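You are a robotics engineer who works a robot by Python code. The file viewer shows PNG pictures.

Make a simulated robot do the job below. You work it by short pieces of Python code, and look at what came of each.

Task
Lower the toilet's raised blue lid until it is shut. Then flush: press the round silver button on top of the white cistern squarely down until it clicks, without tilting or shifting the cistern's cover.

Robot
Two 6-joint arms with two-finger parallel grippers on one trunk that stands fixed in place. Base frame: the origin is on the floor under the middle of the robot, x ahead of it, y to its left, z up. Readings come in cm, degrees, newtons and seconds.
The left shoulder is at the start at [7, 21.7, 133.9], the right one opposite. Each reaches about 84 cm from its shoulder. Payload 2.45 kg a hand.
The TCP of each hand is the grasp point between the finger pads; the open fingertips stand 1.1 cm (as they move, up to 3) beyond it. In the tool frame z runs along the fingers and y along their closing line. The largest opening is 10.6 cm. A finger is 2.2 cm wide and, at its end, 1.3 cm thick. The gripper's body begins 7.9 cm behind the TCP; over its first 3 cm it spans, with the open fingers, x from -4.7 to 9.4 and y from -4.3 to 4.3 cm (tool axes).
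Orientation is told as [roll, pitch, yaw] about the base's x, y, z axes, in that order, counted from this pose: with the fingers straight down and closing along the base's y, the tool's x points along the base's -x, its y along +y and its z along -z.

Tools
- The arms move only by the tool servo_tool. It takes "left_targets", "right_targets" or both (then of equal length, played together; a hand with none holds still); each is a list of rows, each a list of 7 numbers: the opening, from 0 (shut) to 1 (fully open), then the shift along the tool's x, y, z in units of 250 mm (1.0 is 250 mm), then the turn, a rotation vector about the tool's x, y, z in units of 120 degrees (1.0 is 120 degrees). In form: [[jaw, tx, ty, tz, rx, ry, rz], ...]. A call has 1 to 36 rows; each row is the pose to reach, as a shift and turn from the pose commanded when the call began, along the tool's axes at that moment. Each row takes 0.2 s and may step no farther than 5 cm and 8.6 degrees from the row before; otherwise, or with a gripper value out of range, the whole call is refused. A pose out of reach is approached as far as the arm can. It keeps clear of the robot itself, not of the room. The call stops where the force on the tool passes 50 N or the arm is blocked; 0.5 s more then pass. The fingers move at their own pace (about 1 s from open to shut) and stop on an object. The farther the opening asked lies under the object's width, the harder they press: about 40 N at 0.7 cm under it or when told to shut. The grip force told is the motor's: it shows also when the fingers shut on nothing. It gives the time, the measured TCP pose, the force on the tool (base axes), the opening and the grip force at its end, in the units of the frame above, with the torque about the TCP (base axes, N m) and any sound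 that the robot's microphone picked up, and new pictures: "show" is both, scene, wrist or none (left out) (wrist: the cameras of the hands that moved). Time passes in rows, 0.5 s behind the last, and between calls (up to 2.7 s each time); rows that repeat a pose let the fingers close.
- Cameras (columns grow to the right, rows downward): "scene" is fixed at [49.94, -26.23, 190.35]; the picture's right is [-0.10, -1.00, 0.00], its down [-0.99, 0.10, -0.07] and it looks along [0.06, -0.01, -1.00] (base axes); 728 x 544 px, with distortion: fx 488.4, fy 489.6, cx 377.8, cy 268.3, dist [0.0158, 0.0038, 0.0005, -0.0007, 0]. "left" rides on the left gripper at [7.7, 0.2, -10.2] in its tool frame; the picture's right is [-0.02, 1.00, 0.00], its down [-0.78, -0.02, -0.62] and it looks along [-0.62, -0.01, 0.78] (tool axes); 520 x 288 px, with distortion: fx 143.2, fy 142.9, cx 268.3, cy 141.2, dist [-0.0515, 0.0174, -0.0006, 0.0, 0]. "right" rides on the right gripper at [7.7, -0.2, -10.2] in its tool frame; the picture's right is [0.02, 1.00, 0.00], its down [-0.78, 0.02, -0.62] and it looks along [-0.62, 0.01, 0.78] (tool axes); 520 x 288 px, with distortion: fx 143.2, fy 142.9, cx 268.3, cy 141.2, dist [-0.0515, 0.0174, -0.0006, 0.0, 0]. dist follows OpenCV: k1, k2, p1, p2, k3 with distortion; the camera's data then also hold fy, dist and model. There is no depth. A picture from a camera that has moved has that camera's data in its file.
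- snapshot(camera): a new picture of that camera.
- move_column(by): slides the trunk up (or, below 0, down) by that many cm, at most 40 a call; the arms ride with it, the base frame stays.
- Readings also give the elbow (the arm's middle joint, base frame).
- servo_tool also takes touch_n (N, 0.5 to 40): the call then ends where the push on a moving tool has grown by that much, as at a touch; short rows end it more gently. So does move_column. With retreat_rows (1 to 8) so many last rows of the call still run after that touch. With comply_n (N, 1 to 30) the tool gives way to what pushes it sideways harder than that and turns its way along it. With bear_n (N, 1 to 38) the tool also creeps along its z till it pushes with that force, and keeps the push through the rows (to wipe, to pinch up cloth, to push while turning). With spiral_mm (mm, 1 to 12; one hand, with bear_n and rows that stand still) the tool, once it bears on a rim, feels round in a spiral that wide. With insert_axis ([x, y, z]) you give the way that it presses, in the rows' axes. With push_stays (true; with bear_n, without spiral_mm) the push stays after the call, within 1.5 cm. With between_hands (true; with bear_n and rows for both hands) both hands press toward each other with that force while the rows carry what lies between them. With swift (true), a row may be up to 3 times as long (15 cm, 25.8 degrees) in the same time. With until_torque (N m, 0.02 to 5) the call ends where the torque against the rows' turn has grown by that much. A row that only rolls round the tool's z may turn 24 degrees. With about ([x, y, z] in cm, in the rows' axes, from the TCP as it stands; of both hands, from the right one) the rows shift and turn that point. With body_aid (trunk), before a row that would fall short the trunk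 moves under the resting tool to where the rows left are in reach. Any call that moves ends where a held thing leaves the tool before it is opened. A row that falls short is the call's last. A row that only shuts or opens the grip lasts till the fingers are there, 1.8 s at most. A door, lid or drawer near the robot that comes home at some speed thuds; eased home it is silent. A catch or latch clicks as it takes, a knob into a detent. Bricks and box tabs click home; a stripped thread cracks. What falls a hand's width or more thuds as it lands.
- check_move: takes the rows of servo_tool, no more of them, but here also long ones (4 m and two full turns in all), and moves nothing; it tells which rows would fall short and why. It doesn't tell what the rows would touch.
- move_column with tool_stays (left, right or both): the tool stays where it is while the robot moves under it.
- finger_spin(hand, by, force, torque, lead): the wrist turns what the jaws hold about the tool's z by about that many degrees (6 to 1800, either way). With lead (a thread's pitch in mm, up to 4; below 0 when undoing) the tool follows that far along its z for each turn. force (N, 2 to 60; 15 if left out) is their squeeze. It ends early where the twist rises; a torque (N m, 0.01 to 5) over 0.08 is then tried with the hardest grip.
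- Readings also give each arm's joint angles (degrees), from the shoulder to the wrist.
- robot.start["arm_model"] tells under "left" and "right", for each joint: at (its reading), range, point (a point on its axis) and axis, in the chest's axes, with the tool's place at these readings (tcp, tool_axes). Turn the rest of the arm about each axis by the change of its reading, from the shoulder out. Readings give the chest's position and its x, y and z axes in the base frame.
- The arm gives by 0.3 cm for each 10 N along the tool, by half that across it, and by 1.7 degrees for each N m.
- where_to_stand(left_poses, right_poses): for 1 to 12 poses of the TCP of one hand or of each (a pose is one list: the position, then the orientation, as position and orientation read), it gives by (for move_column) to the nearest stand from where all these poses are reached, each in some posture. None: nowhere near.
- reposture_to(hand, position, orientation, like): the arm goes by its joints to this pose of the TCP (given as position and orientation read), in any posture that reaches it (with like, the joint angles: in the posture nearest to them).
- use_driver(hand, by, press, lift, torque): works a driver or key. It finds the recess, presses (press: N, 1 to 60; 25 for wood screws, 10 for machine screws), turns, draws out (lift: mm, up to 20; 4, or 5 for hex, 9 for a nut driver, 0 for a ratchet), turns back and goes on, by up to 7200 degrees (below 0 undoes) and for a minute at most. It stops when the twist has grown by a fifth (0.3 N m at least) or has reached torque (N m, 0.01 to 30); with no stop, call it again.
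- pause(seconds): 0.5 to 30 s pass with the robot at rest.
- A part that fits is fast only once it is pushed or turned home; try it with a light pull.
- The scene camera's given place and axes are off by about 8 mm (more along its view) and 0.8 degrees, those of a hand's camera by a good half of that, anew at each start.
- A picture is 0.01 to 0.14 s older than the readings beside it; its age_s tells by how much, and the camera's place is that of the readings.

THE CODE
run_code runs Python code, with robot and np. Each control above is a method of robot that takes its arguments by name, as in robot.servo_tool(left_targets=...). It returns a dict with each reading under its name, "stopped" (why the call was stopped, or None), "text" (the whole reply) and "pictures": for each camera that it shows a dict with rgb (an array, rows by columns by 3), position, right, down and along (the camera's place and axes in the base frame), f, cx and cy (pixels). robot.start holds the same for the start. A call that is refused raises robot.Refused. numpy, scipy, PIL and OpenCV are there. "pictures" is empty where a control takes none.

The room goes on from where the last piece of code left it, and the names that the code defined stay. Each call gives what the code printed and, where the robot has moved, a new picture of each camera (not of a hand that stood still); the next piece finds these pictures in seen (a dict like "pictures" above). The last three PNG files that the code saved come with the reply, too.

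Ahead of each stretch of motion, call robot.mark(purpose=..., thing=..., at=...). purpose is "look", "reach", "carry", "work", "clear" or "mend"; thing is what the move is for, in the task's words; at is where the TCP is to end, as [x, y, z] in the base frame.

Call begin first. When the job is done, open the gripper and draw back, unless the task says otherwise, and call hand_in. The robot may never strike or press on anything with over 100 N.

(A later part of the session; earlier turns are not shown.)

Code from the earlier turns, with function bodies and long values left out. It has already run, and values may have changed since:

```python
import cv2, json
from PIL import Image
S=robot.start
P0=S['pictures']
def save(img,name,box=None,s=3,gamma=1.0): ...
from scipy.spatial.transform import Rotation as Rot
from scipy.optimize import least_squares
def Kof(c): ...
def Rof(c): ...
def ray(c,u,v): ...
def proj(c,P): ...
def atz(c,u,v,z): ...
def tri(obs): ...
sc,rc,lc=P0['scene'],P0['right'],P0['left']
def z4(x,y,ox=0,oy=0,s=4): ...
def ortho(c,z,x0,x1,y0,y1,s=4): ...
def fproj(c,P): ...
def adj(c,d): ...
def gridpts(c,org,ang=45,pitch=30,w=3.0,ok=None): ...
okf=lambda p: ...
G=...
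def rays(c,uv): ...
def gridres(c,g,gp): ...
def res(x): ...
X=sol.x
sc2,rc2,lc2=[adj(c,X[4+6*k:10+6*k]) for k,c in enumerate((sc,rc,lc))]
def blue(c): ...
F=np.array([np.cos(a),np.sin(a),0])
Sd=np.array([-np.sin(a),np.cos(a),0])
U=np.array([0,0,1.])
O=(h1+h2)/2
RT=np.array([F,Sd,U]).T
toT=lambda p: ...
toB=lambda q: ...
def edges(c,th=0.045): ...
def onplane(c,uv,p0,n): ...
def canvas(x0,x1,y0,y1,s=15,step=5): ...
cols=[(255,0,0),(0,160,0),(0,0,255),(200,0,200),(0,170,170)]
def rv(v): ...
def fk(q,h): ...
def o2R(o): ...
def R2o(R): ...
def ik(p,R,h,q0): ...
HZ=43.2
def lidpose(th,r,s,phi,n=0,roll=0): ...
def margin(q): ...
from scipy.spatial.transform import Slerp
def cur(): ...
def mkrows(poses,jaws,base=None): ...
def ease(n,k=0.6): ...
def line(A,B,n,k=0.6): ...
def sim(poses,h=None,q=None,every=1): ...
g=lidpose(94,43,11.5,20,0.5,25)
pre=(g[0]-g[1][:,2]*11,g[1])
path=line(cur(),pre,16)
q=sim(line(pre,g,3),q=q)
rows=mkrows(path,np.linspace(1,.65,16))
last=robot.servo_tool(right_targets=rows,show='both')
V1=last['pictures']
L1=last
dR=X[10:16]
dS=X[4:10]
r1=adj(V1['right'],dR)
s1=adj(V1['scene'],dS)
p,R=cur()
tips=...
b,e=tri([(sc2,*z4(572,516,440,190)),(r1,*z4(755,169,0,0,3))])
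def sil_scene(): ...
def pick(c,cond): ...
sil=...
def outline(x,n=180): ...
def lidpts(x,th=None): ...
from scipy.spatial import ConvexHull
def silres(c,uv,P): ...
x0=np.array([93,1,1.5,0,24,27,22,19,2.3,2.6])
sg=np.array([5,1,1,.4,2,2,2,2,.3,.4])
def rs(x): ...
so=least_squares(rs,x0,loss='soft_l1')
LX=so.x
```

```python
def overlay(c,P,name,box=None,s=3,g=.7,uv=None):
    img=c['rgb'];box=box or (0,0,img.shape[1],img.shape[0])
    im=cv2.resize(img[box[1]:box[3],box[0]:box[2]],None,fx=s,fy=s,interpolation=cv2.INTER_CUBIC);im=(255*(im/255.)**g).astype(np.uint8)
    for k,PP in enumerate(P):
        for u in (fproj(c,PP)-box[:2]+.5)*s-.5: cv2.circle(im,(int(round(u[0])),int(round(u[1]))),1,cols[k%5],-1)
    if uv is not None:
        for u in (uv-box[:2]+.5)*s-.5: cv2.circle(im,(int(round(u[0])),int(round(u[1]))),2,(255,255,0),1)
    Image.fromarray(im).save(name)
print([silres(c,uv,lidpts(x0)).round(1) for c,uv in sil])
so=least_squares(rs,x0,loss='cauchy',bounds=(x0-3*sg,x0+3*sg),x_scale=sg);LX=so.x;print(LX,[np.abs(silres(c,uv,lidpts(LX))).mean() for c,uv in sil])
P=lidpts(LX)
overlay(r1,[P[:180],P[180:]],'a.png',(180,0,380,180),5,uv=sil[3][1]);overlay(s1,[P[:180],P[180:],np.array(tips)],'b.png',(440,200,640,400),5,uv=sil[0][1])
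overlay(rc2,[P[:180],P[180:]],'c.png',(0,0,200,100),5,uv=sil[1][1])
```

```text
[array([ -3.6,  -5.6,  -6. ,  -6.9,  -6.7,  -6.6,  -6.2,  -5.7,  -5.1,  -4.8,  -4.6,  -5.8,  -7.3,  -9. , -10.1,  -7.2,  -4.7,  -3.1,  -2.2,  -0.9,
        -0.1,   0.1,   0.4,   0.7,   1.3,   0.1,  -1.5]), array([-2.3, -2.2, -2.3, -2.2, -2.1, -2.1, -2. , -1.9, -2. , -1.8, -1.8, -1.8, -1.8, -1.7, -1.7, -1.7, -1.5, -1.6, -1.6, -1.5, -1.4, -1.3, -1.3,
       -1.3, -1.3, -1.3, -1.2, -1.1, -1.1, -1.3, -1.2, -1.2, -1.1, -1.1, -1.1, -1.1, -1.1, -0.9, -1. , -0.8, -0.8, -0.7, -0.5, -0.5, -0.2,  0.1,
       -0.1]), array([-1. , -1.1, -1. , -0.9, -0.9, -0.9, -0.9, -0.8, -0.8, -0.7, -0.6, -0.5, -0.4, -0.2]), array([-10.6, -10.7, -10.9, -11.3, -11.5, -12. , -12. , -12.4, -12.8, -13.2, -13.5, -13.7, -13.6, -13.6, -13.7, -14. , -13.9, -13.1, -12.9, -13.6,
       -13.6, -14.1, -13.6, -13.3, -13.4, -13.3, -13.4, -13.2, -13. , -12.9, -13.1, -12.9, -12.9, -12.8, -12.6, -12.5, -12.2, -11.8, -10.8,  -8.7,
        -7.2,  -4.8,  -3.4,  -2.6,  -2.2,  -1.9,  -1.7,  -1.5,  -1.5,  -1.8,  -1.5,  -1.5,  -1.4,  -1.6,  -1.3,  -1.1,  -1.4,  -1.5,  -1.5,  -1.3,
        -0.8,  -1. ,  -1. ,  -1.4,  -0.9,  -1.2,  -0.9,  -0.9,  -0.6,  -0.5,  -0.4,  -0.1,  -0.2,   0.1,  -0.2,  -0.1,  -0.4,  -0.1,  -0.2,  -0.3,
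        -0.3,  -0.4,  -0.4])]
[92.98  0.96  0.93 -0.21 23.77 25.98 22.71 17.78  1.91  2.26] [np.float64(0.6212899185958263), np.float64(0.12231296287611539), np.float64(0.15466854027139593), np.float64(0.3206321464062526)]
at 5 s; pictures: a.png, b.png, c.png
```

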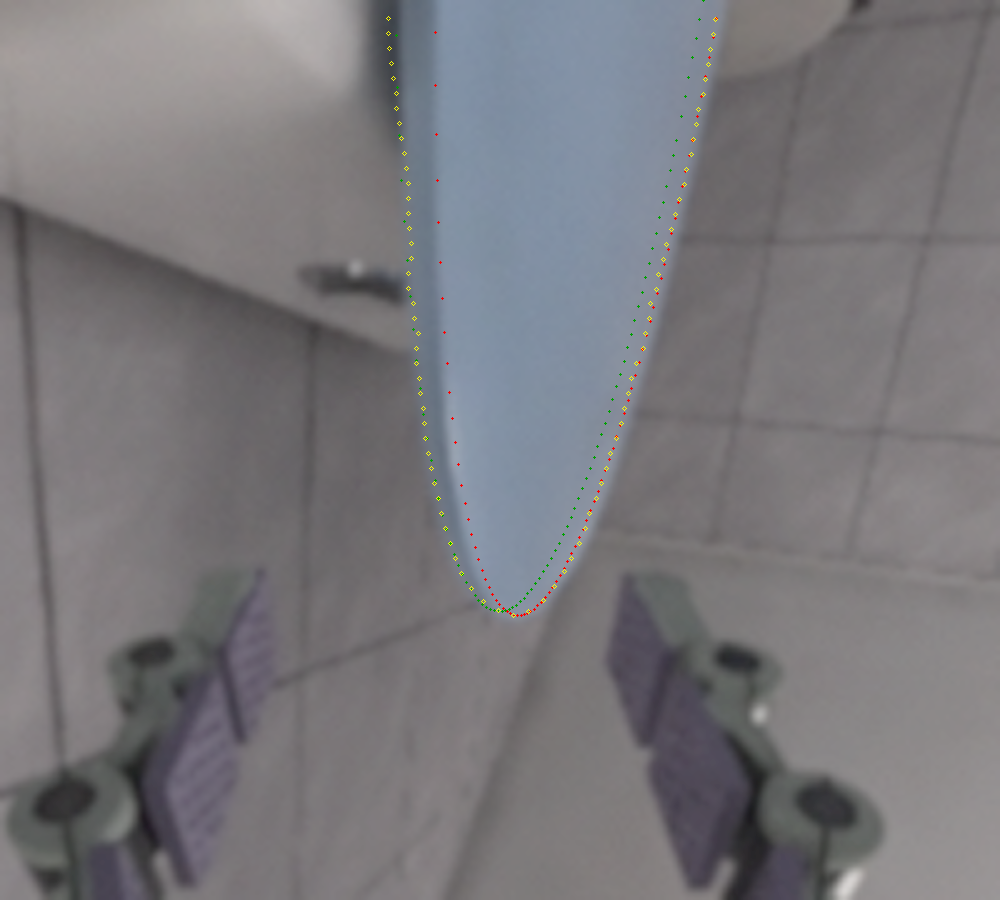

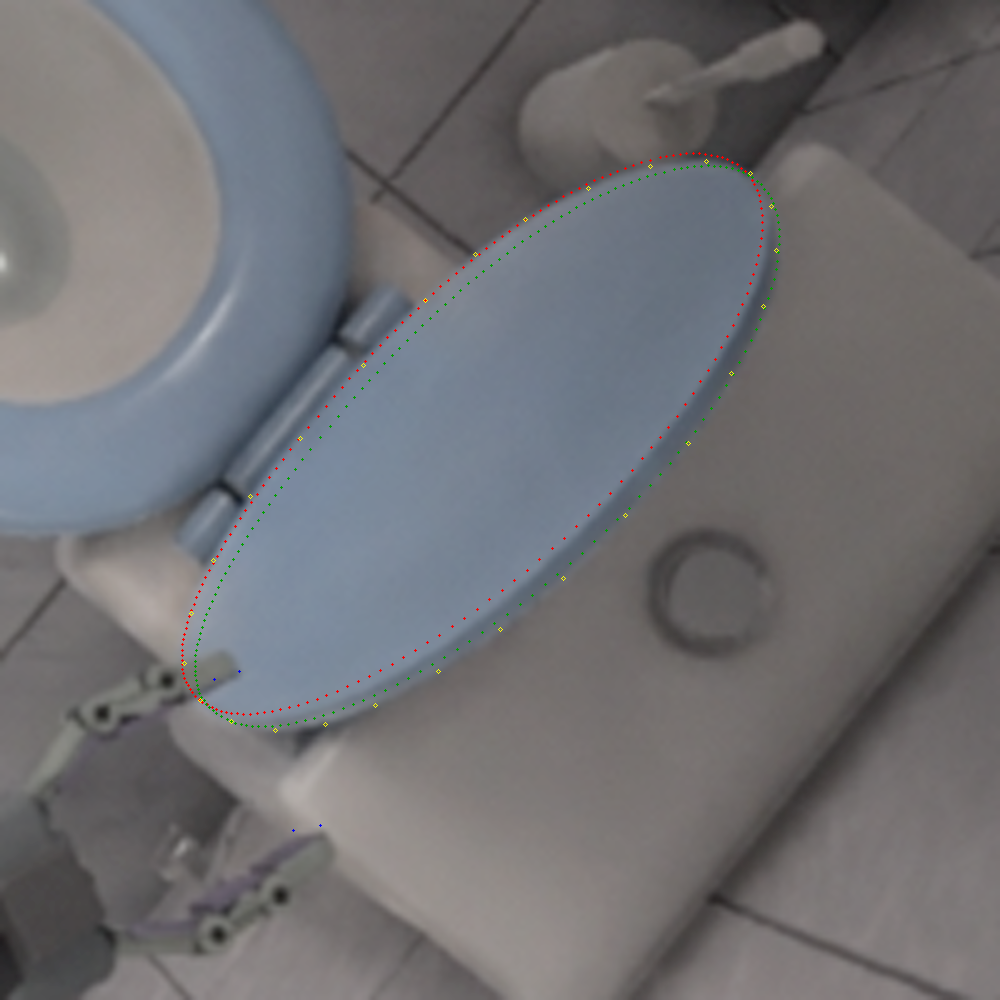

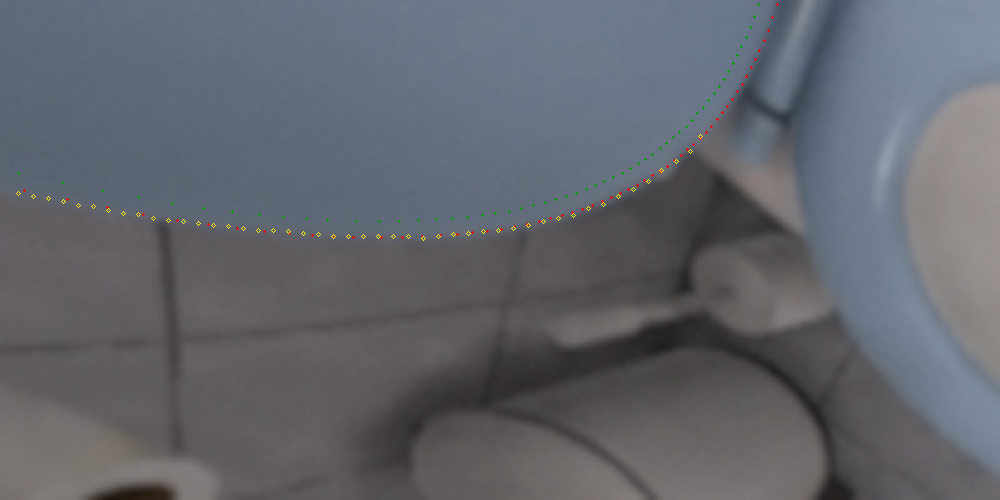

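```python
HP=O+F*(-0.2)+U*43.6
def rotlid(pose,dth):   # dth>0 closes
    Q=rv(Sd*np.radians(dth)); return HP+Q@(pose[0]-HP),Q@pose[1]
def edge_s(r): return LX[3]+LX[7]*(1-((r-LX[4])/LX[5])**LX[8])**(1/LX[8])
def arcpose(th):
    phi=np.interp(th,[5,93],[3,20]); r=np.interp(th,[5,93],[40,41.7])
    return rotlid(lidpose(93,r,edge_s(r)-1.0,phi,1.1,25),93-th)
g=arcpose(93);print(toT(g[0]),[toT(g[0]+g[1]@np.array(v)) for v in ([9.4,-4.3,-7.9],[9.4,4.3,-7.9],[1.1,-5.5,0])])
q=sim(line(cur(),g,4),every=4)
q=sim([arcpose(t) for t in np.linspace(93,63,7)],q=q)
print()
for th in (70,66):
    q=ik(*arcpose(th),134,[0,10,0,50,-60,-60,80])[0]
    q=sim([arcpose(th)]*9,h=np.linspace(134,68,9),q=q);print()
q=sim([arcpose(t) for t in np.linspace(66,2,9)],h=68,q=q)
```

```text
[-3.28 11.25 84.79] [array([-3.54, 22.9 , 79.  ]), array([ 4.31, 19.48, 78.17]), array([-8.25, 13.81, 84.29])]
0 134 [-23.  14.   0. 100. -60. -70.  92.] 0.0 tcp [-0. 19. 89.] elb [-14.  59. 106.] wr [ 9. 38. 96.]
3 134 [-12.  22.   0.  80. -56. -62.  99.] 0.0 tcp [-3. 11. 85.] elb [-13.  52. 106.] wr [ 6. 30. 92.]
0 134 [-12.  22.   0.  80. -56. -62.  99.] 0.0 tcp [-3. 11. 85.] elb [-13.  52. 106.] wr [ 6. 30. 92.]
1 134 [ -6.  16.   0.  75. -65. -63.  96.] 0.0 tcp [ 0. 11. 85.] elb [ -8.  53. 105.] wr [10. 30. 91.]
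2 134 [ -0.  11.   0.  67. -74. -65.  95.] 0.0 tcp [ 4. 11. 85.] elb [ -4.  52. 105.] wr [14. 30. 89.]
3 134 [  7.   6.   0.  55. -83. -67.  97.] 0.0 tcp [ 7. 11. 84.] elb [ -0.  51. 105.] wr [18. 30. 88.]
4 134 [ 17.   3.   0.  38. -92. -70. 102.] 0.0 tcp [11. 12. 83.] elb [  5.  49. 106.] wr [21. 30. 86.]
5 134 [  32.    0.    0.   11. -100.  -74.  112.] 1.1 tcp [14. 12. 82.] elb [ 10.  45. 110.] wr [24. 31. 84.]
6 134 [  32.   -1.    0.   11. -102.  -73.  108.] 3.5 tcp [17. 12. 80.] elb [ 11.  46. 110.] wr [25. 32. 84.]

0 134 [ 31.   1.   0.  11. -99. -74. 114.] 0.3 tcp [13. 12. 82.] elb [ 10.  45. 110.] wr [23. 31. 84.]
1 126 [ 10.   2.   0.  62. -89. -72.  83.] 0.0 tcp [13. 12. 82.] elb [ 3. 52. 97.] wr [23. 30. 84.]
2 118 [  5.   2.   0.  83. -84. -73.  66.] 0.0 tcp [13. 12. 82.] elb [ 1. 53. 88.] wr [23. 30. 84.]
3 109 [  5.   3.   0.  97. -79. -75.  51.] 0.0 tcp [13. 12. 82.] elb [ 1. 53. 80.] wr [23. 30. 84.]
4 101 [  9.   3.   0. 108. -75. -79.  37.] 0.0 tcp [13. 12. 82.] elb [ 2. 52. 72.] wr [23. 30. 84.]
5 93 [ 17.   4.   0. 114. -72. -82.  23.] 0.0 tcp [13. 12. 82.] elb [ 4. 49. 65.] wr [23. 30. 84.]
6 84 [ 28.   4.   0. 116. -70. -86.  10.] 0.0 tcp [13. 12. 82.] elb [ 8. 45. 60.] wr [23. 30. 84.]
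7 76 [ 41.   4.   0. 114. -70. -89.  -1.] 0.0 tcp [13. 12. 82.] elb [12. 41. 56.] wr [23. 30. 84.]
8 68 [ 56.   3.   0. 108. -70. -91.  -9.] 0.0 tcp [13. 12. 82.] elb [15. 38. 54.] wr [23. 30. 84.]

0 134 [  32.   -0.    0.   11. -100.  -73.  110.] 2.1 tcp [16. 12. 81.] elb [ 10.  45. 110.] wr [24. 32. 85.]
1 126 [ 17.  -1.   0.  48. -95. -75.  87.] 0.0 tcp [16. 12. 81.] elb [ 6. 50. 98.] wr [26. 31. 82.]
2 118 [ 10.  -1.   0.  74. -91. -74.  68.] 0.0 tcp [16. 12. 81.] elb [ 3. 53. 89.] wr [26. 31. 82.]
3 109 [  8.  -1.   0.  90. -86. -74.  53.] 0.0 tcp [16. 12. 81.] elb [ 3. 53. 80.] wr [26. 31. 82.]
4 101 [ 11.  -1.   0. 101. -83. -75.  38.] 0.0 tcp [16. 12. 81.] elb [ 4. 53. 72.] wr [26. 31. 82.]
5 93 [ 18.  -2.   0. 109. -80. -78.  24.] 0.0 tcp [16. 12. 81.] elb [ 7. 50. 65.] wr [26. 31. 82.]
6 84 [ 28.  -2.   0. 112. -78. -80.  11.] 0.0 tcp [16. 12. 81.] elb [10. 47. 60.] wr [26. 31. 82.]
7 76 [ 40.  -2.   0. 111. -76. -83.  -0.] 0.0 tcp [16. 12. 81.] elb [13. 44. 55.] wr [26. 31. 82.]
8 68 [ 54.  -2.   0. 106. -75. -86.  -9.] 0.0 tcp [16. 12. 81.] elb [16. 41. 53.] wr [26. 31. 82.]

0 68 [ 54.  -2.   0. 106. -75. -86.  -9.] 0.0 tcp [16. 12. 81.] elb [16. 41. 53.] wr [26. 31. 82.]
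1 68 [ 49.  -9.   0. 101. -85. -77.  -6.] 0.0 tcp [21. 12. 79.] elb [18. 44. 51.] wr [31. 31. 77.]
2 68 [ 45. -14.   0.  95. -94. -71.  -1.] 0.0 tcp [25. 12. 75.] elb [18. 47. 50.] wr [35. 31. 72.]
3 68 [  41.  -17.    0.   89. -103.  -67.    4.] 0.0 tcp [29. 12. 71.] elb [18. 49. 48.] wr [38. 31. 67.]
4 68 [  38.  -18.    0.   82. -110.  -64.    9.] 0.0 tcp [33. 12. 67.] elb [18. 51. 47.] wr [40. 31. 61.]
5 68 [  35.  -17.    0.   74. -117.  -63.   14.] 0.0 tcp [35. 12. 62.] elb [17. 51. 47.] wr [42. 32. 55.]
6 68 [  33.  -16.    0.   66. -124.  -63.   19.] 0.0 tcp [37. 12. 57.] elb [16. 51. 46.] wr [42. 32. 49.]
7 68 [  32.  -15.    0.   57. -129.  -64.   23.] 0.0 tcp [39. 12. 51.] elb [16. 51. 45.] wr [42. 32. 43.]
8 68 [  33.  -13.    0.   46. -134.  -66.   27.] 0.0 tcp [39. 12. 46.] elb [15. 50. 45.] wr [41. 32. 37.]
at 5 s; pictures: none, as the robot has not moved
```

```python
def at(p): return [round(float(v),1) for v in p]
def brief(r):
    print('t',r['t'],'stopped',r['stopped'],'tcpT',toT(r['right_position']),'ori',r['right_orientation'],'F(T)',np.array(r['right_force'])@RT,'tq',r['right_torque'],'w',r['right_grip_width'],r['right_grip_force'],'q',r['right_joint angles'],'h',r['chest position'][2],'elbT',toT(r['right_elbow']))
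    print([l for l in r['text'].split('\n') if not l.startswith(('left_','right_','chest','t:','trunk','right joints'))])
robot.mark(purpose='reach',thing="toilet's raised blue lid",at=at(g[0]))
last=robot.servo_tool(right_targets=mkrows(line(cur(),g,7),np.linspace(.63,.44,7)),show='both')
brief(last); V2=last['pictures']; L2=last
r2=adj(V2['right'],dR); s2=adj(V2['scene'],dS)
overlay(r2,[P[:180],P[180:]],'a.png',(160,0,380,220),5);overlay(s2,[],'b.png',(440,220,640,420),5)
```

```text
t 6.8 stopped None tcpT [-3.15 11.3  84.52] ori [-15.7, -70.0, -53.4] F(T) [-0.64  0.21 -0.8 ] tq [0.0, 0.02, 0.01] w 4.68 0.0 q [-12.4, 21.8, 0.0, 80.0, -56.3, -61.6, 99.4] h 133.84 elbT [-12.28  52.62 106.08]
[]
at 7 s; pictures: scene, right, a.png, b.png
```

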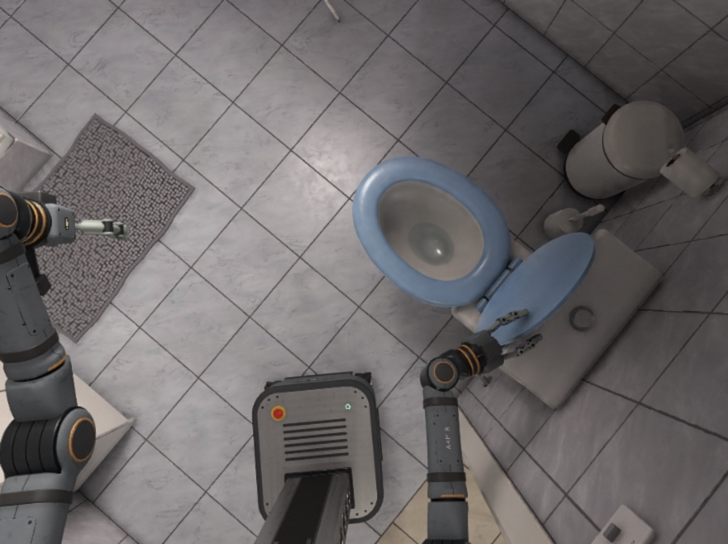

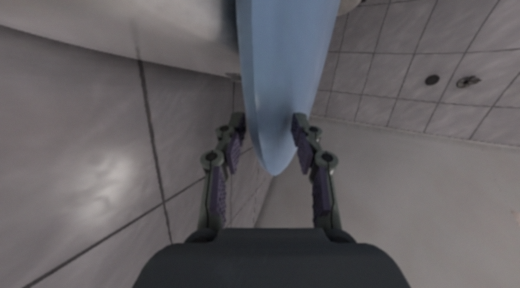

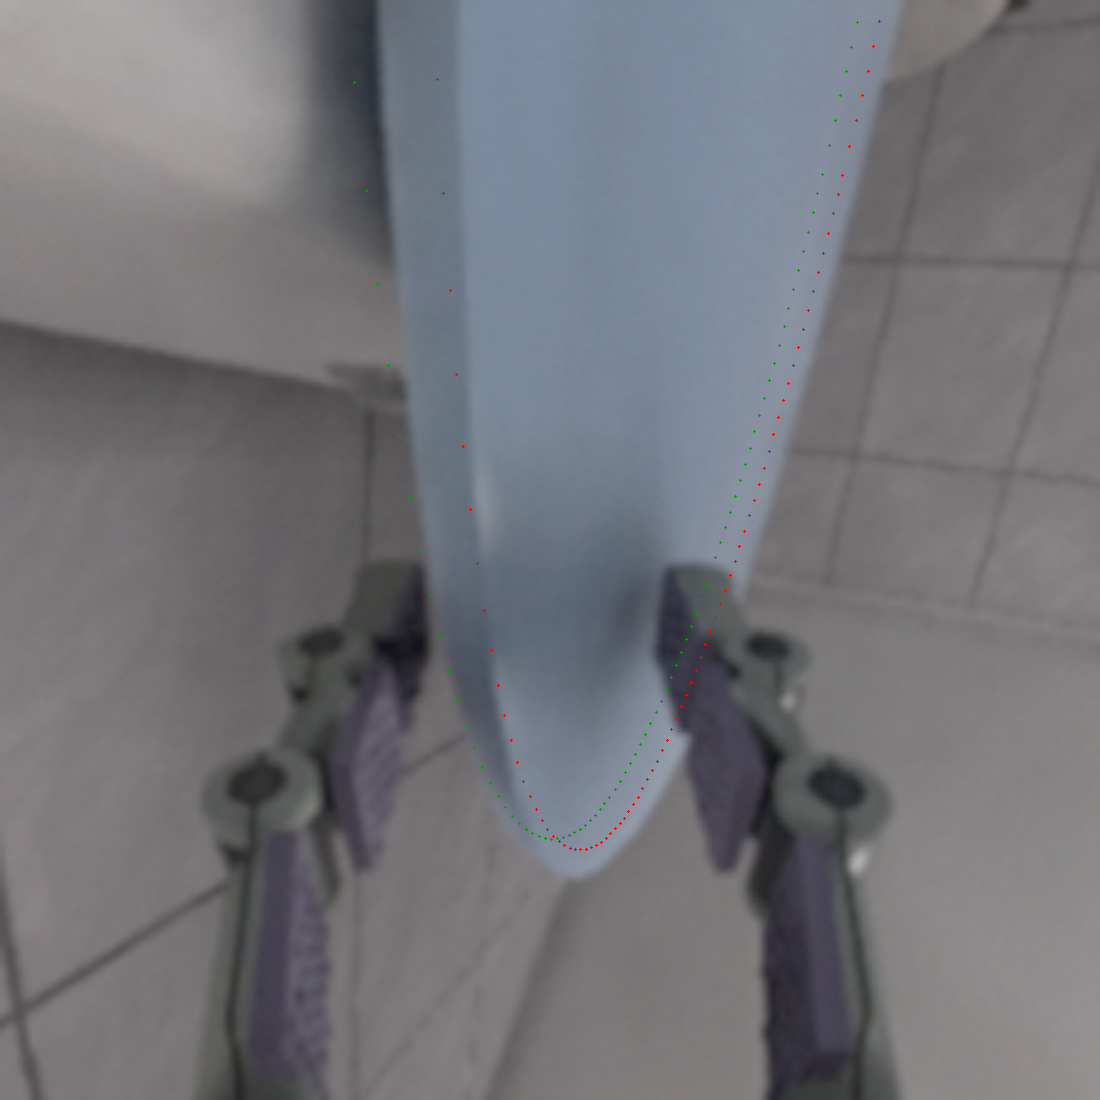

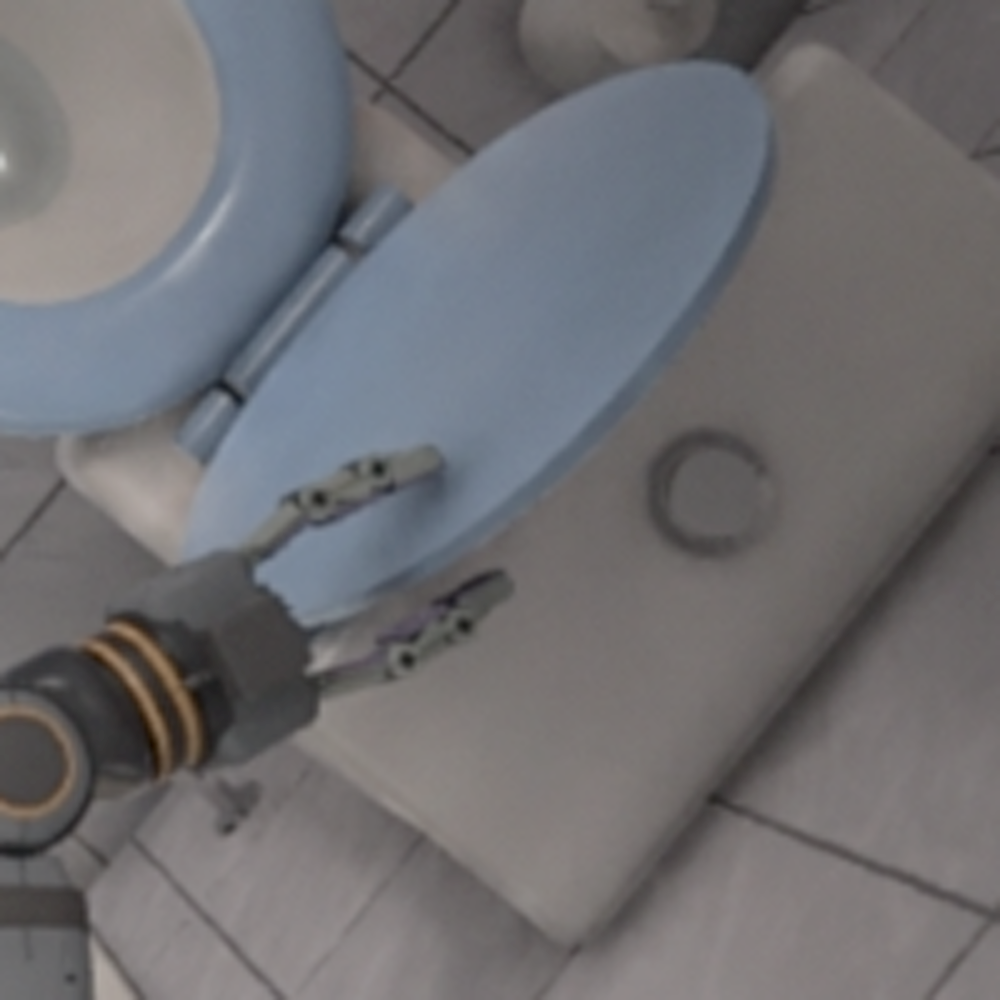

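```python
u2=np.array([z4(x,y,160,0,5) for x,y in [(379,10),(383,120),(391,240),(403,370),(418,490),(437,620),(468,730),(500,812),(535,858),(575,880),(620,852),(660,795),(752,570),(790,455),(820,335),(855,205),(885,80)]])
rawS=[P0['scene'],P0['right'],P0['left'],V1['right'],V2['right']];kk=[0,1,2,1,1];uvs=[s[1] for s in sil]+[u2]
tipobs=[(L1,V1['right'],1,z4(917,345,0,0,3),z4(698,341,0,0,3),1.1),(L2,V2['right'],1,z4(668,566,160,0,5),z4(422,563,160,0,5),1.1),
        (L1,V1['scene'],0,z4(240,672,440,200,5),z4(322,834,440,200,5),-1.1),(L2,V2['scene'],0,z4(445,467,440,220,5),z4(503,569,440,220,5),-1.1)]
def rj(y):
    x=y[:22];l=y[22:32];tz=y[32:34]
    d=[x[4+6*k:10+6*k] for k in range(3)];PP=lidpts(l)
    r=[res(x)*np.r_[np.full(sum(map(len,G)),.5),np.ones(18)]]+[silres(adj(c,d[k]),uv,PP)/(.6*np.sqrt(len(uv)/20)) for c,k,uv in zip(rawS,kk,uvs)]+[(l-x0)/sg]
    for L,c,k,ua,ub,xx in tipobs:
        p=np.array(L['right_position']);R=o2R(L['right_orientation']);w=L['right_grip_width']/2;z=tz[0 if L is L1 else 1]
        r.append((fproj(adj(c,d[k]),np.array([p+R@[xx,w,z],p+R@[xx,-w,z]]))-[ua,ub]).ravel()/.8)
    return np.concatenate(r)
y0=np.r_[X,LX,2.4,2.7];lo=np.full(34,-np.inf);hi=-lo;lo[22:32]=x0-3*sg;hi[22:32]=x0+3*sg
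sj=least_squares(rj,y0,loss='soft_l1',bounds=(lo,hi),max_nfev=60);Y=sj.x
print(Y[:4],Y[4:22].reshape(3,6),Y[22:32],Y[32:],sj.fun[-16:])
dS,dR,dL=Y[4:10],Y[10:16],Y[16:22];LX2=Y[22:32];P=lidpts(LX2)
r2=adj(V2['right'],dR); s2=adj(V2['scene'],dS); r1=adj(V1['right'],dR); sc3,rc3,lc3=adj(sc,dS),adj(rc,dR),adj(lc,dL)
p,R=cur();T=(P-p)@R
print('rim in tool frame',T[(abs(T[:,0])<1.3)&(T[:,2]<6)])
b,e=tri([(sc3,*z4(281,317,440,190)),(rc3,*z4(613,88)),(lc3,*z4(232,112))]);print('ring',toT(b),e)
b,e=tri([(sc3,*z4(572,516,440,190)),(r1,*z4(755,169,0,0,3))]);print('button',toT(b),e)
overlay(r2,[P[:180],P[180:]],'a.png',(160,0,380,220),5);overlay(s2,[P[:180],P[180:]],'b.png',(440,220,640,420),5)
```

```text
[110.39   4.75  44.9   30.06] [[-0.14  0.73  0.71  0.35  0.59  0.11]
 [-0.08  0.1   0.02  0.46 -0.21 -0.78]
 [ 0.08  0.16 -0.14  0.24  0.01 -0.31]] [93.17  0.53  0.99  0.37 23.2  26.4  21.89 17.44  2.08  2.28] [1.92 2.2 ] [ 0.27  0.05  2.64  1.15 -0.77 -0.5  -0.34 -0.2   0.43  1.2   0.44 -0.86 -0.32  0.42 -0.94 -0.33]
rim in tool frame [[-1.2  -0.29 -1.41]
 [-0.47 -0.37 -1.6 ]
 [ 0.26 -0.45 -1.76]
 [ 1.02 -0.51 -1.9 ]
 [-1.2  -1.19 -1.  ]
 [-0.47 -1.27 -1.18]
 [ 0.27 -1.35 -1.35]
 [ 1.02 -1.41 -1.49]]
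ring [ 0.38 -5.5  43.74] [array([-0.03, -0.57]), array([-0.12, -0.25]), array([-0.23, -0.35])]
button [-13.43   0.36  78.77] [array([-0.12, -0.22]), array([-0.24,  0.03])]
at 7 s; pictures: a.png, b.png
```

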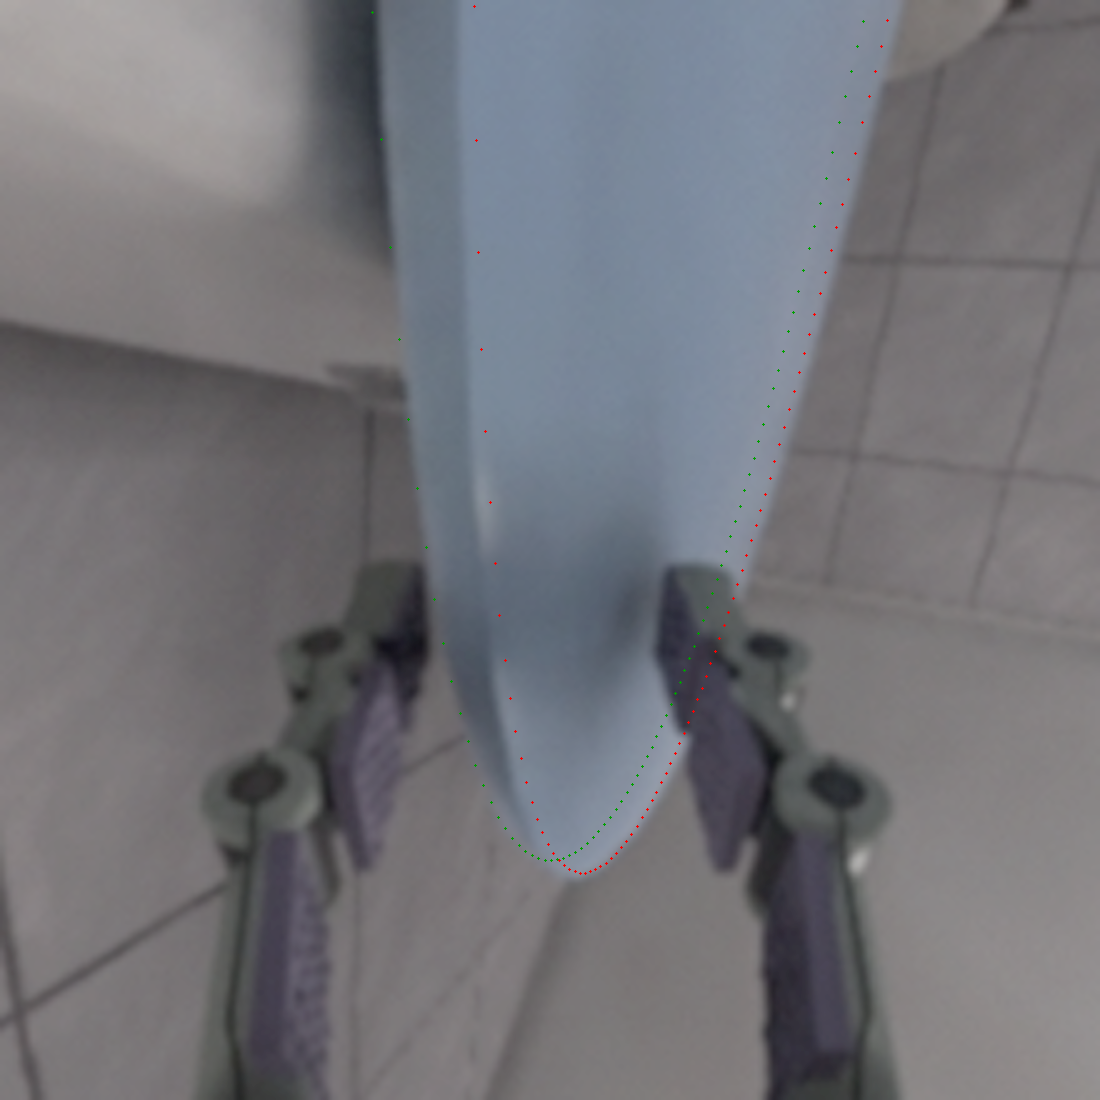

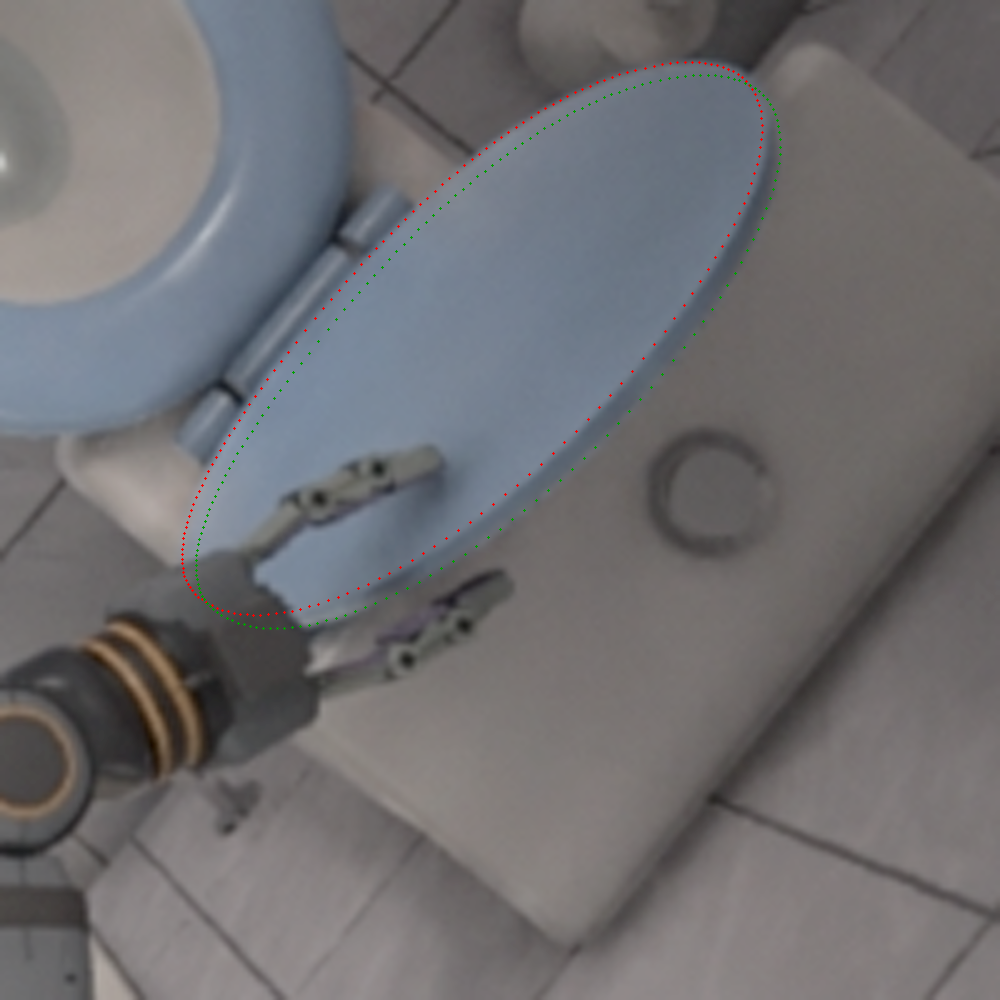

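```python
HP=O+F*0.2+U*43.6
JAW=0.33
ths=[93-18*t for t in ease(8,1.0)]
poses=[arcpose(t) for t in ths]
rows=mkrows(poses,JAW)
print(robot.check_move(right_targets=rows)['text'])
robot.mark(purpose='work',thing="toilet's blue lid",at=at(poses[-1][0]))
last=robot.servo_tool(right_targets=rows,show='both')
brief(last); V3=last['pictures']; L3=last; print(toT(poses[-1][0]))
overlay(adj(V3['right'],dR),[],'a.png',(160,0,380,220),4);overlay(adj(V3['scene'],dS),[],'b.png',(400,180,640,420),4)
```

```text
every row is in reach
t 8.9 stopped None tcpT [ 9.5  11.44 83.47] ori [-68.3, -67.3, -3.6] F(T) [0.5  0.78 0.3 ] tq [-0.01, -0.04, -0.01] w 3.52 0.5 q [11.8, 4.1, 0.0, 48.0, -88.1, -69.1, 98.2] h 133.91 elbT [  2.42  50.34 105.27]
[]
[ 9.53 11.48 83.51]
at 9 s; pictures: scene, right, a.png, b.png
```

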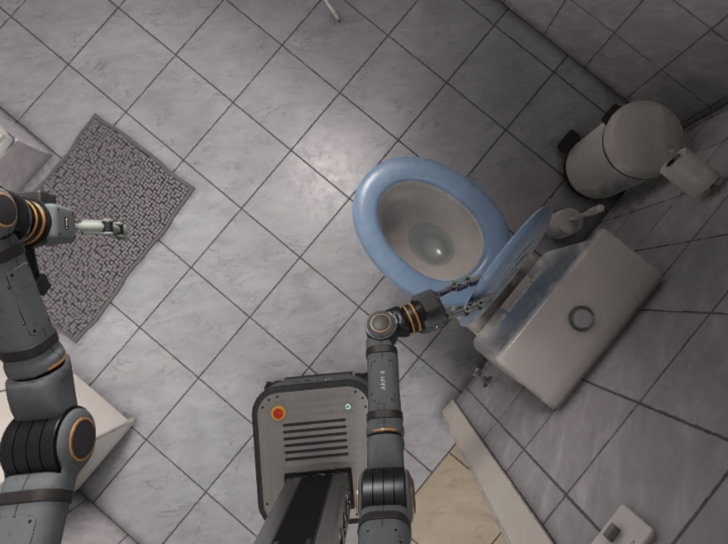

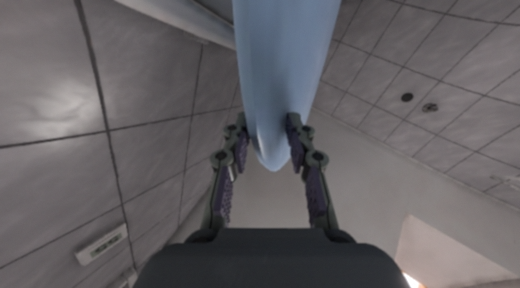

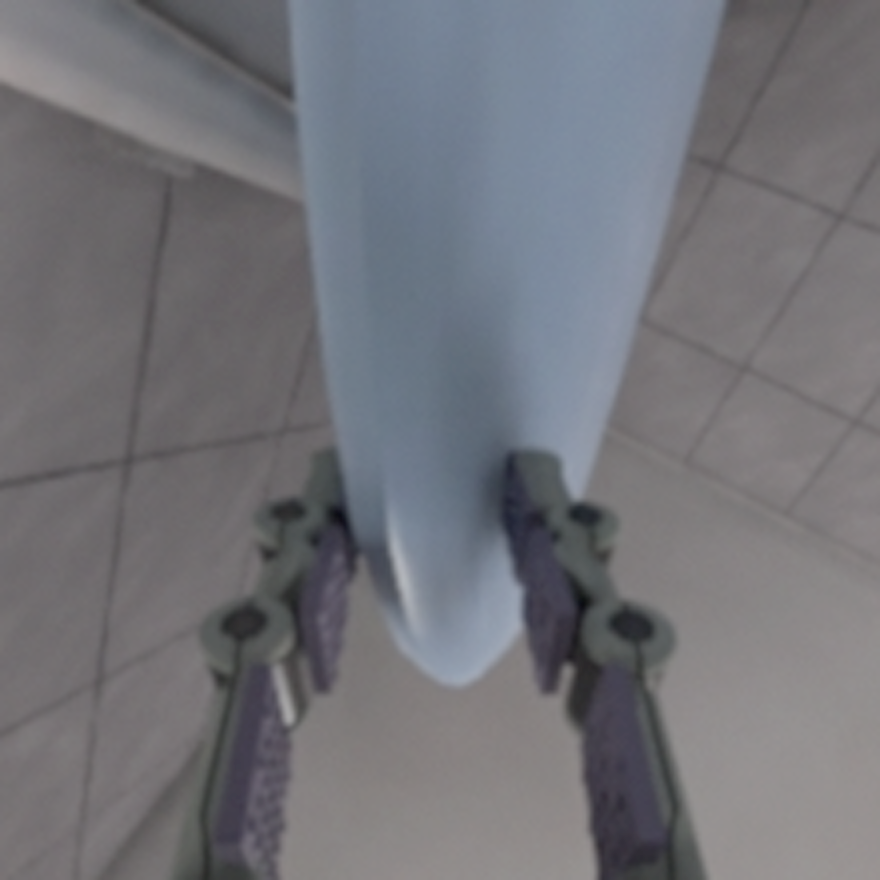

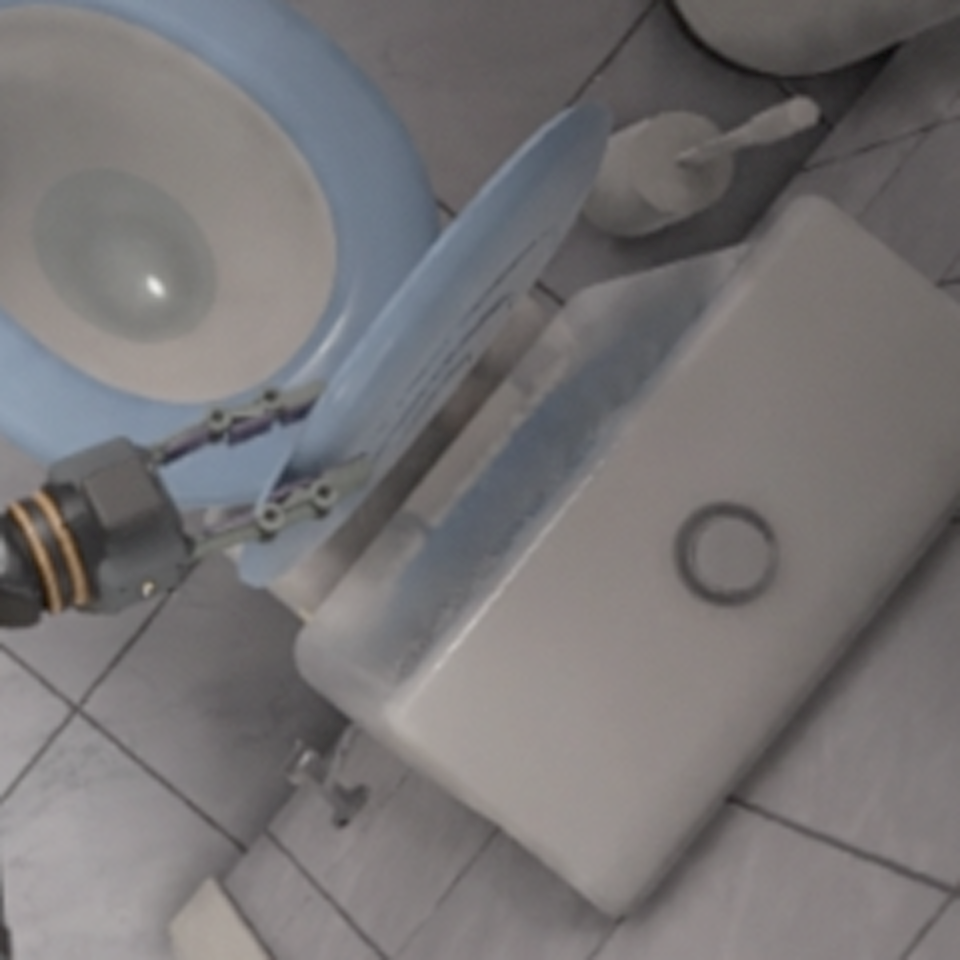

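```python
q=sim([arcpose(75)]*9,h=np.linspace(134,70,9))
q=sim([arcpose(t) for t in np.linspace(75,1,9)],h=70,q=q)
pl=lambda ps:[[*map(float,p),*map(float,R2o(R))] for p,R in ps]
print(robot.where_to_stand(right_poses=pl([arcpose(t) for t in (75,55,35,15,1)]))['text'])
sn=robot.snapshot(camera='right');print(sn['text'])
overlay(adj(sn['pictures']['right'],dR),[],'a.png',(160,0,380,220),4)
```

```text
0 134 [ 13.   4.   0.  46. -89. -69. 100.] 0.0 tcp [10. 11. 84.] elb [  3.  50. 106.] wr [20. 30. 87.]
1 126 [  3.   5.   0.  73. -80. -71.  80.] 0.0 tcp [10. 11. 84.] elb [-1. 53. 97.] wr [20. 30. 87.]
2 118 [  0.   7.   0.  91. -74. -74.  65.] 0.0 tcp [10. 11. 84.] elb [-3. 53. 89.] wr [20. 30. 87.]
3 110 [  1.   9.   0. 104. -69. -79.  52.] 0.0 tcp [10. 11. 84.] elb [-3. 52. 81.] wr [20. 30. 87.]
4 102 [  6.  11.   0. 114. -64. -84.  39.] 0.0 tcp [10. 11. 84.] elb [-2. 50. 73.] wr [20. 30. 87.]
5 94 [ 14.  13.   0. 119. -61. -90.  26.] 0.0 tcp [10. 11. 84.] elb [-0. 46. 67.] wr [20. 30. 87.]
6 86 [ 26.  14.   0. 121. -59. -95.  14.] 0.0 tcp [10. 11. 84.] elb [ 3. 42. 61.] wr [20. 30. 87.]
7 78 [ 40.  13.   0. 119. -60. -98.   2.] 0.0 tcp [10. 11. 84.] elb [ 7. 39. 58.] wr [20. 30. 87.]
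8 70 [ 55.  11.   0. 113. -62. -98.  -7.] 0.0 tcp [10. 11. 84.] elb [12. 36. 56.] wr [20. 30. 87.]
0 70 [ 55.  11.   0. 113. -62. -98.  -7.] 0.0 tcp [10. 11. 84.] elb [12. 36. 56.] wr [20. 30. 87.]
1 70 [ 50.  -2.   0. 107. -76. -85.  -7.] 0.0 tcp [16. 12. 81.] elb [16. 41. 53.] wr [26. 31. 82.]
2 70 [ 46. -10.   0. 101. -88. -75.  -3.] 0.0 tcp [22. 12. 78.] elb [18. 46. 52.] wr [32. 31. 77.]
3 70 [ 41. -15.   0.  93. -98. -69.   3.] 0.0 tcp [27. 12. 74.] elb [18. 49. 50.] wr [36. 31. 71.]
4 70 [  38.  -17.    0.   84. -108.  -66.    9.] 0.0 tcp [31. 12. 69.] elb [18. 50. 49.] wr [39. 31. 64.]
5 70 [  35.  -17.    0.   75. -116.  -64.   16.] 0.0 tcp [35. 12. 64.] elb [17. 51. 49.] wr [41. 32. 57.]
6 70 [  34.  -16.    0.   64. -123.  -65.   21.] 0.0 tcp [37. 12. 58.] elb [16. 51. 48.] wr [42. 32. 50.]
7 70 [  34.  -15.    0.   52. -130.  -66.   26.] 0.0 tcp [39. 12. 52.] elb [16. 50. 48.] wr [42. 32. 43.]
8 70 [  37.  -12.    0.   36. -135.  -71.   31.] 0.0 tcp [40. 12. 46.] elb [16. 49. 49.] wr [41. 32. 36.]
by: None
taken
at 9 s; pictures: scene, a.png
```

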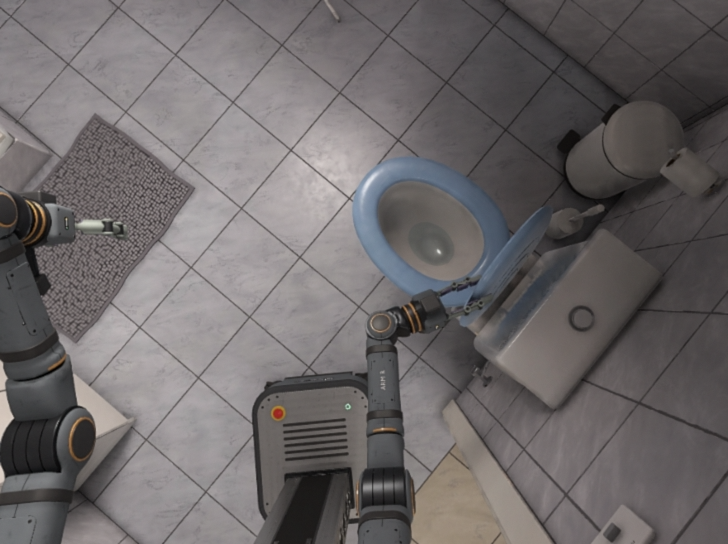

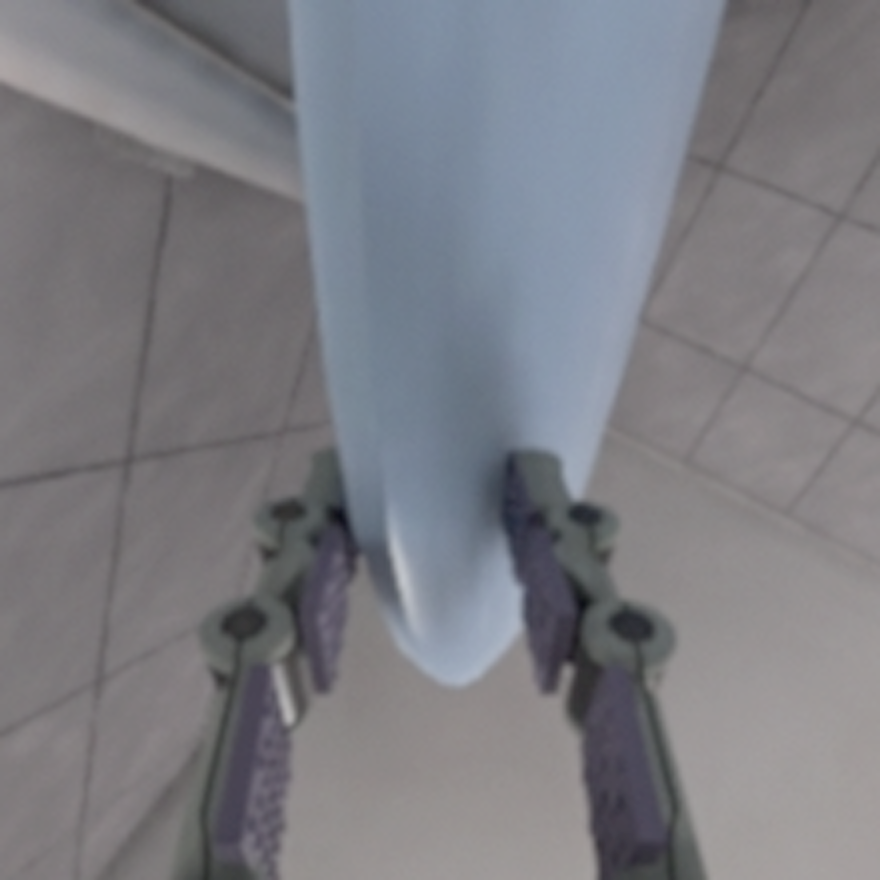

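```python
for t in (75,65,55,45,35,25,15,8,1):
    print(t,robot.where_to_stand(right_poses=pl([arcpose(t)]))['text'])
for ts in ((75,55),(75,55,35),(75,35,15),(35,15,1),(55,35,15,1)):
    print(ts,robot.where_to_stand(right_poses=pl([arcpose(t) for t in ts]))['text'])
```

```text
75 by: -20.0
65 by: -30.0
55 by: -40.0
45 by: -70.0
35 by: -80.0
25 by: None
15 by: -60.0
8 by: None
1 by: None
(75, 55) by: -40.0
(75, 55, 35) by: -80.0
(75, 35, 15) by: None
(35, 15, 1) by: None
(55, 35, 15, 1) by: None
at 9 s; pictures: scene
```

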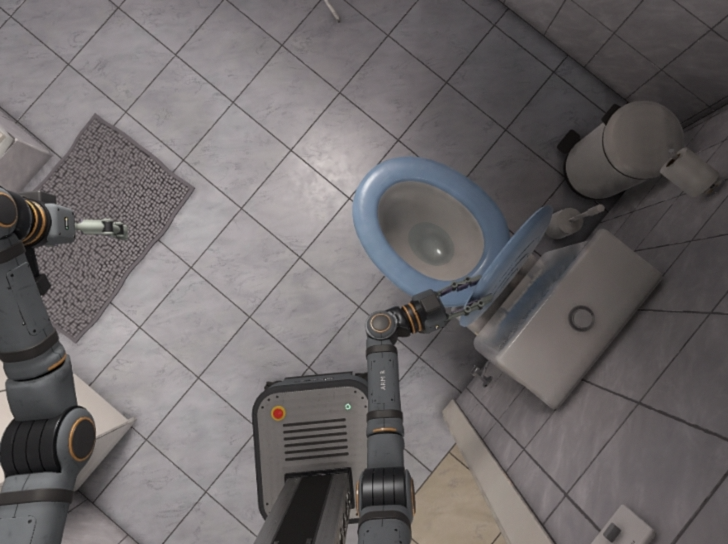

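```python
def up(ps,d): return [(p+U*d,R) for p,R in ps]
for d in (60,66,72):
    ps=[up([arcpose(75)],x)[0] for x in np.linspace(8,d,8)]+up([arcpose(t) for t in np.linspace(70,1,16)],d)
    print(d,robot.check_move(right_targets=mkrows(ps,JAW))['text'])
```

```text
60 right hand would fall short: row 14, 15, 16, 17, 18, 19, 20, 21, 22, 23, 24 (row 14: the arm would meet the robot's body; short by 0.6 cm and 1.0 degrees; the last pose is in reach with the trunk moved by -5.0 cm; with body_aid the robot looks for a place from which the rows are in reach)
66 right hand would fall short: row 16, 17, 18, 19, 20, 21, 22, 23, 24 (row 16: the arm would meet the robot's body; short by 3.3 cm and 5.0 degrees; another posture of the arm reaches the last pose; with body_aid the robot looks for a place from which the rows are in reach)
72 right hand would fall short: row 17, 18, 19, 20, 21, 22, 23, 24 (row 17: the arm would meet the robot's body; short by 3.0 cm and 4.0 degrees; the last pose is in reach with the trunk moved by 5.0 cm; with body_aid the robot looks for a place from which the rows are in reach)
at 9 s; pictures: scene
```

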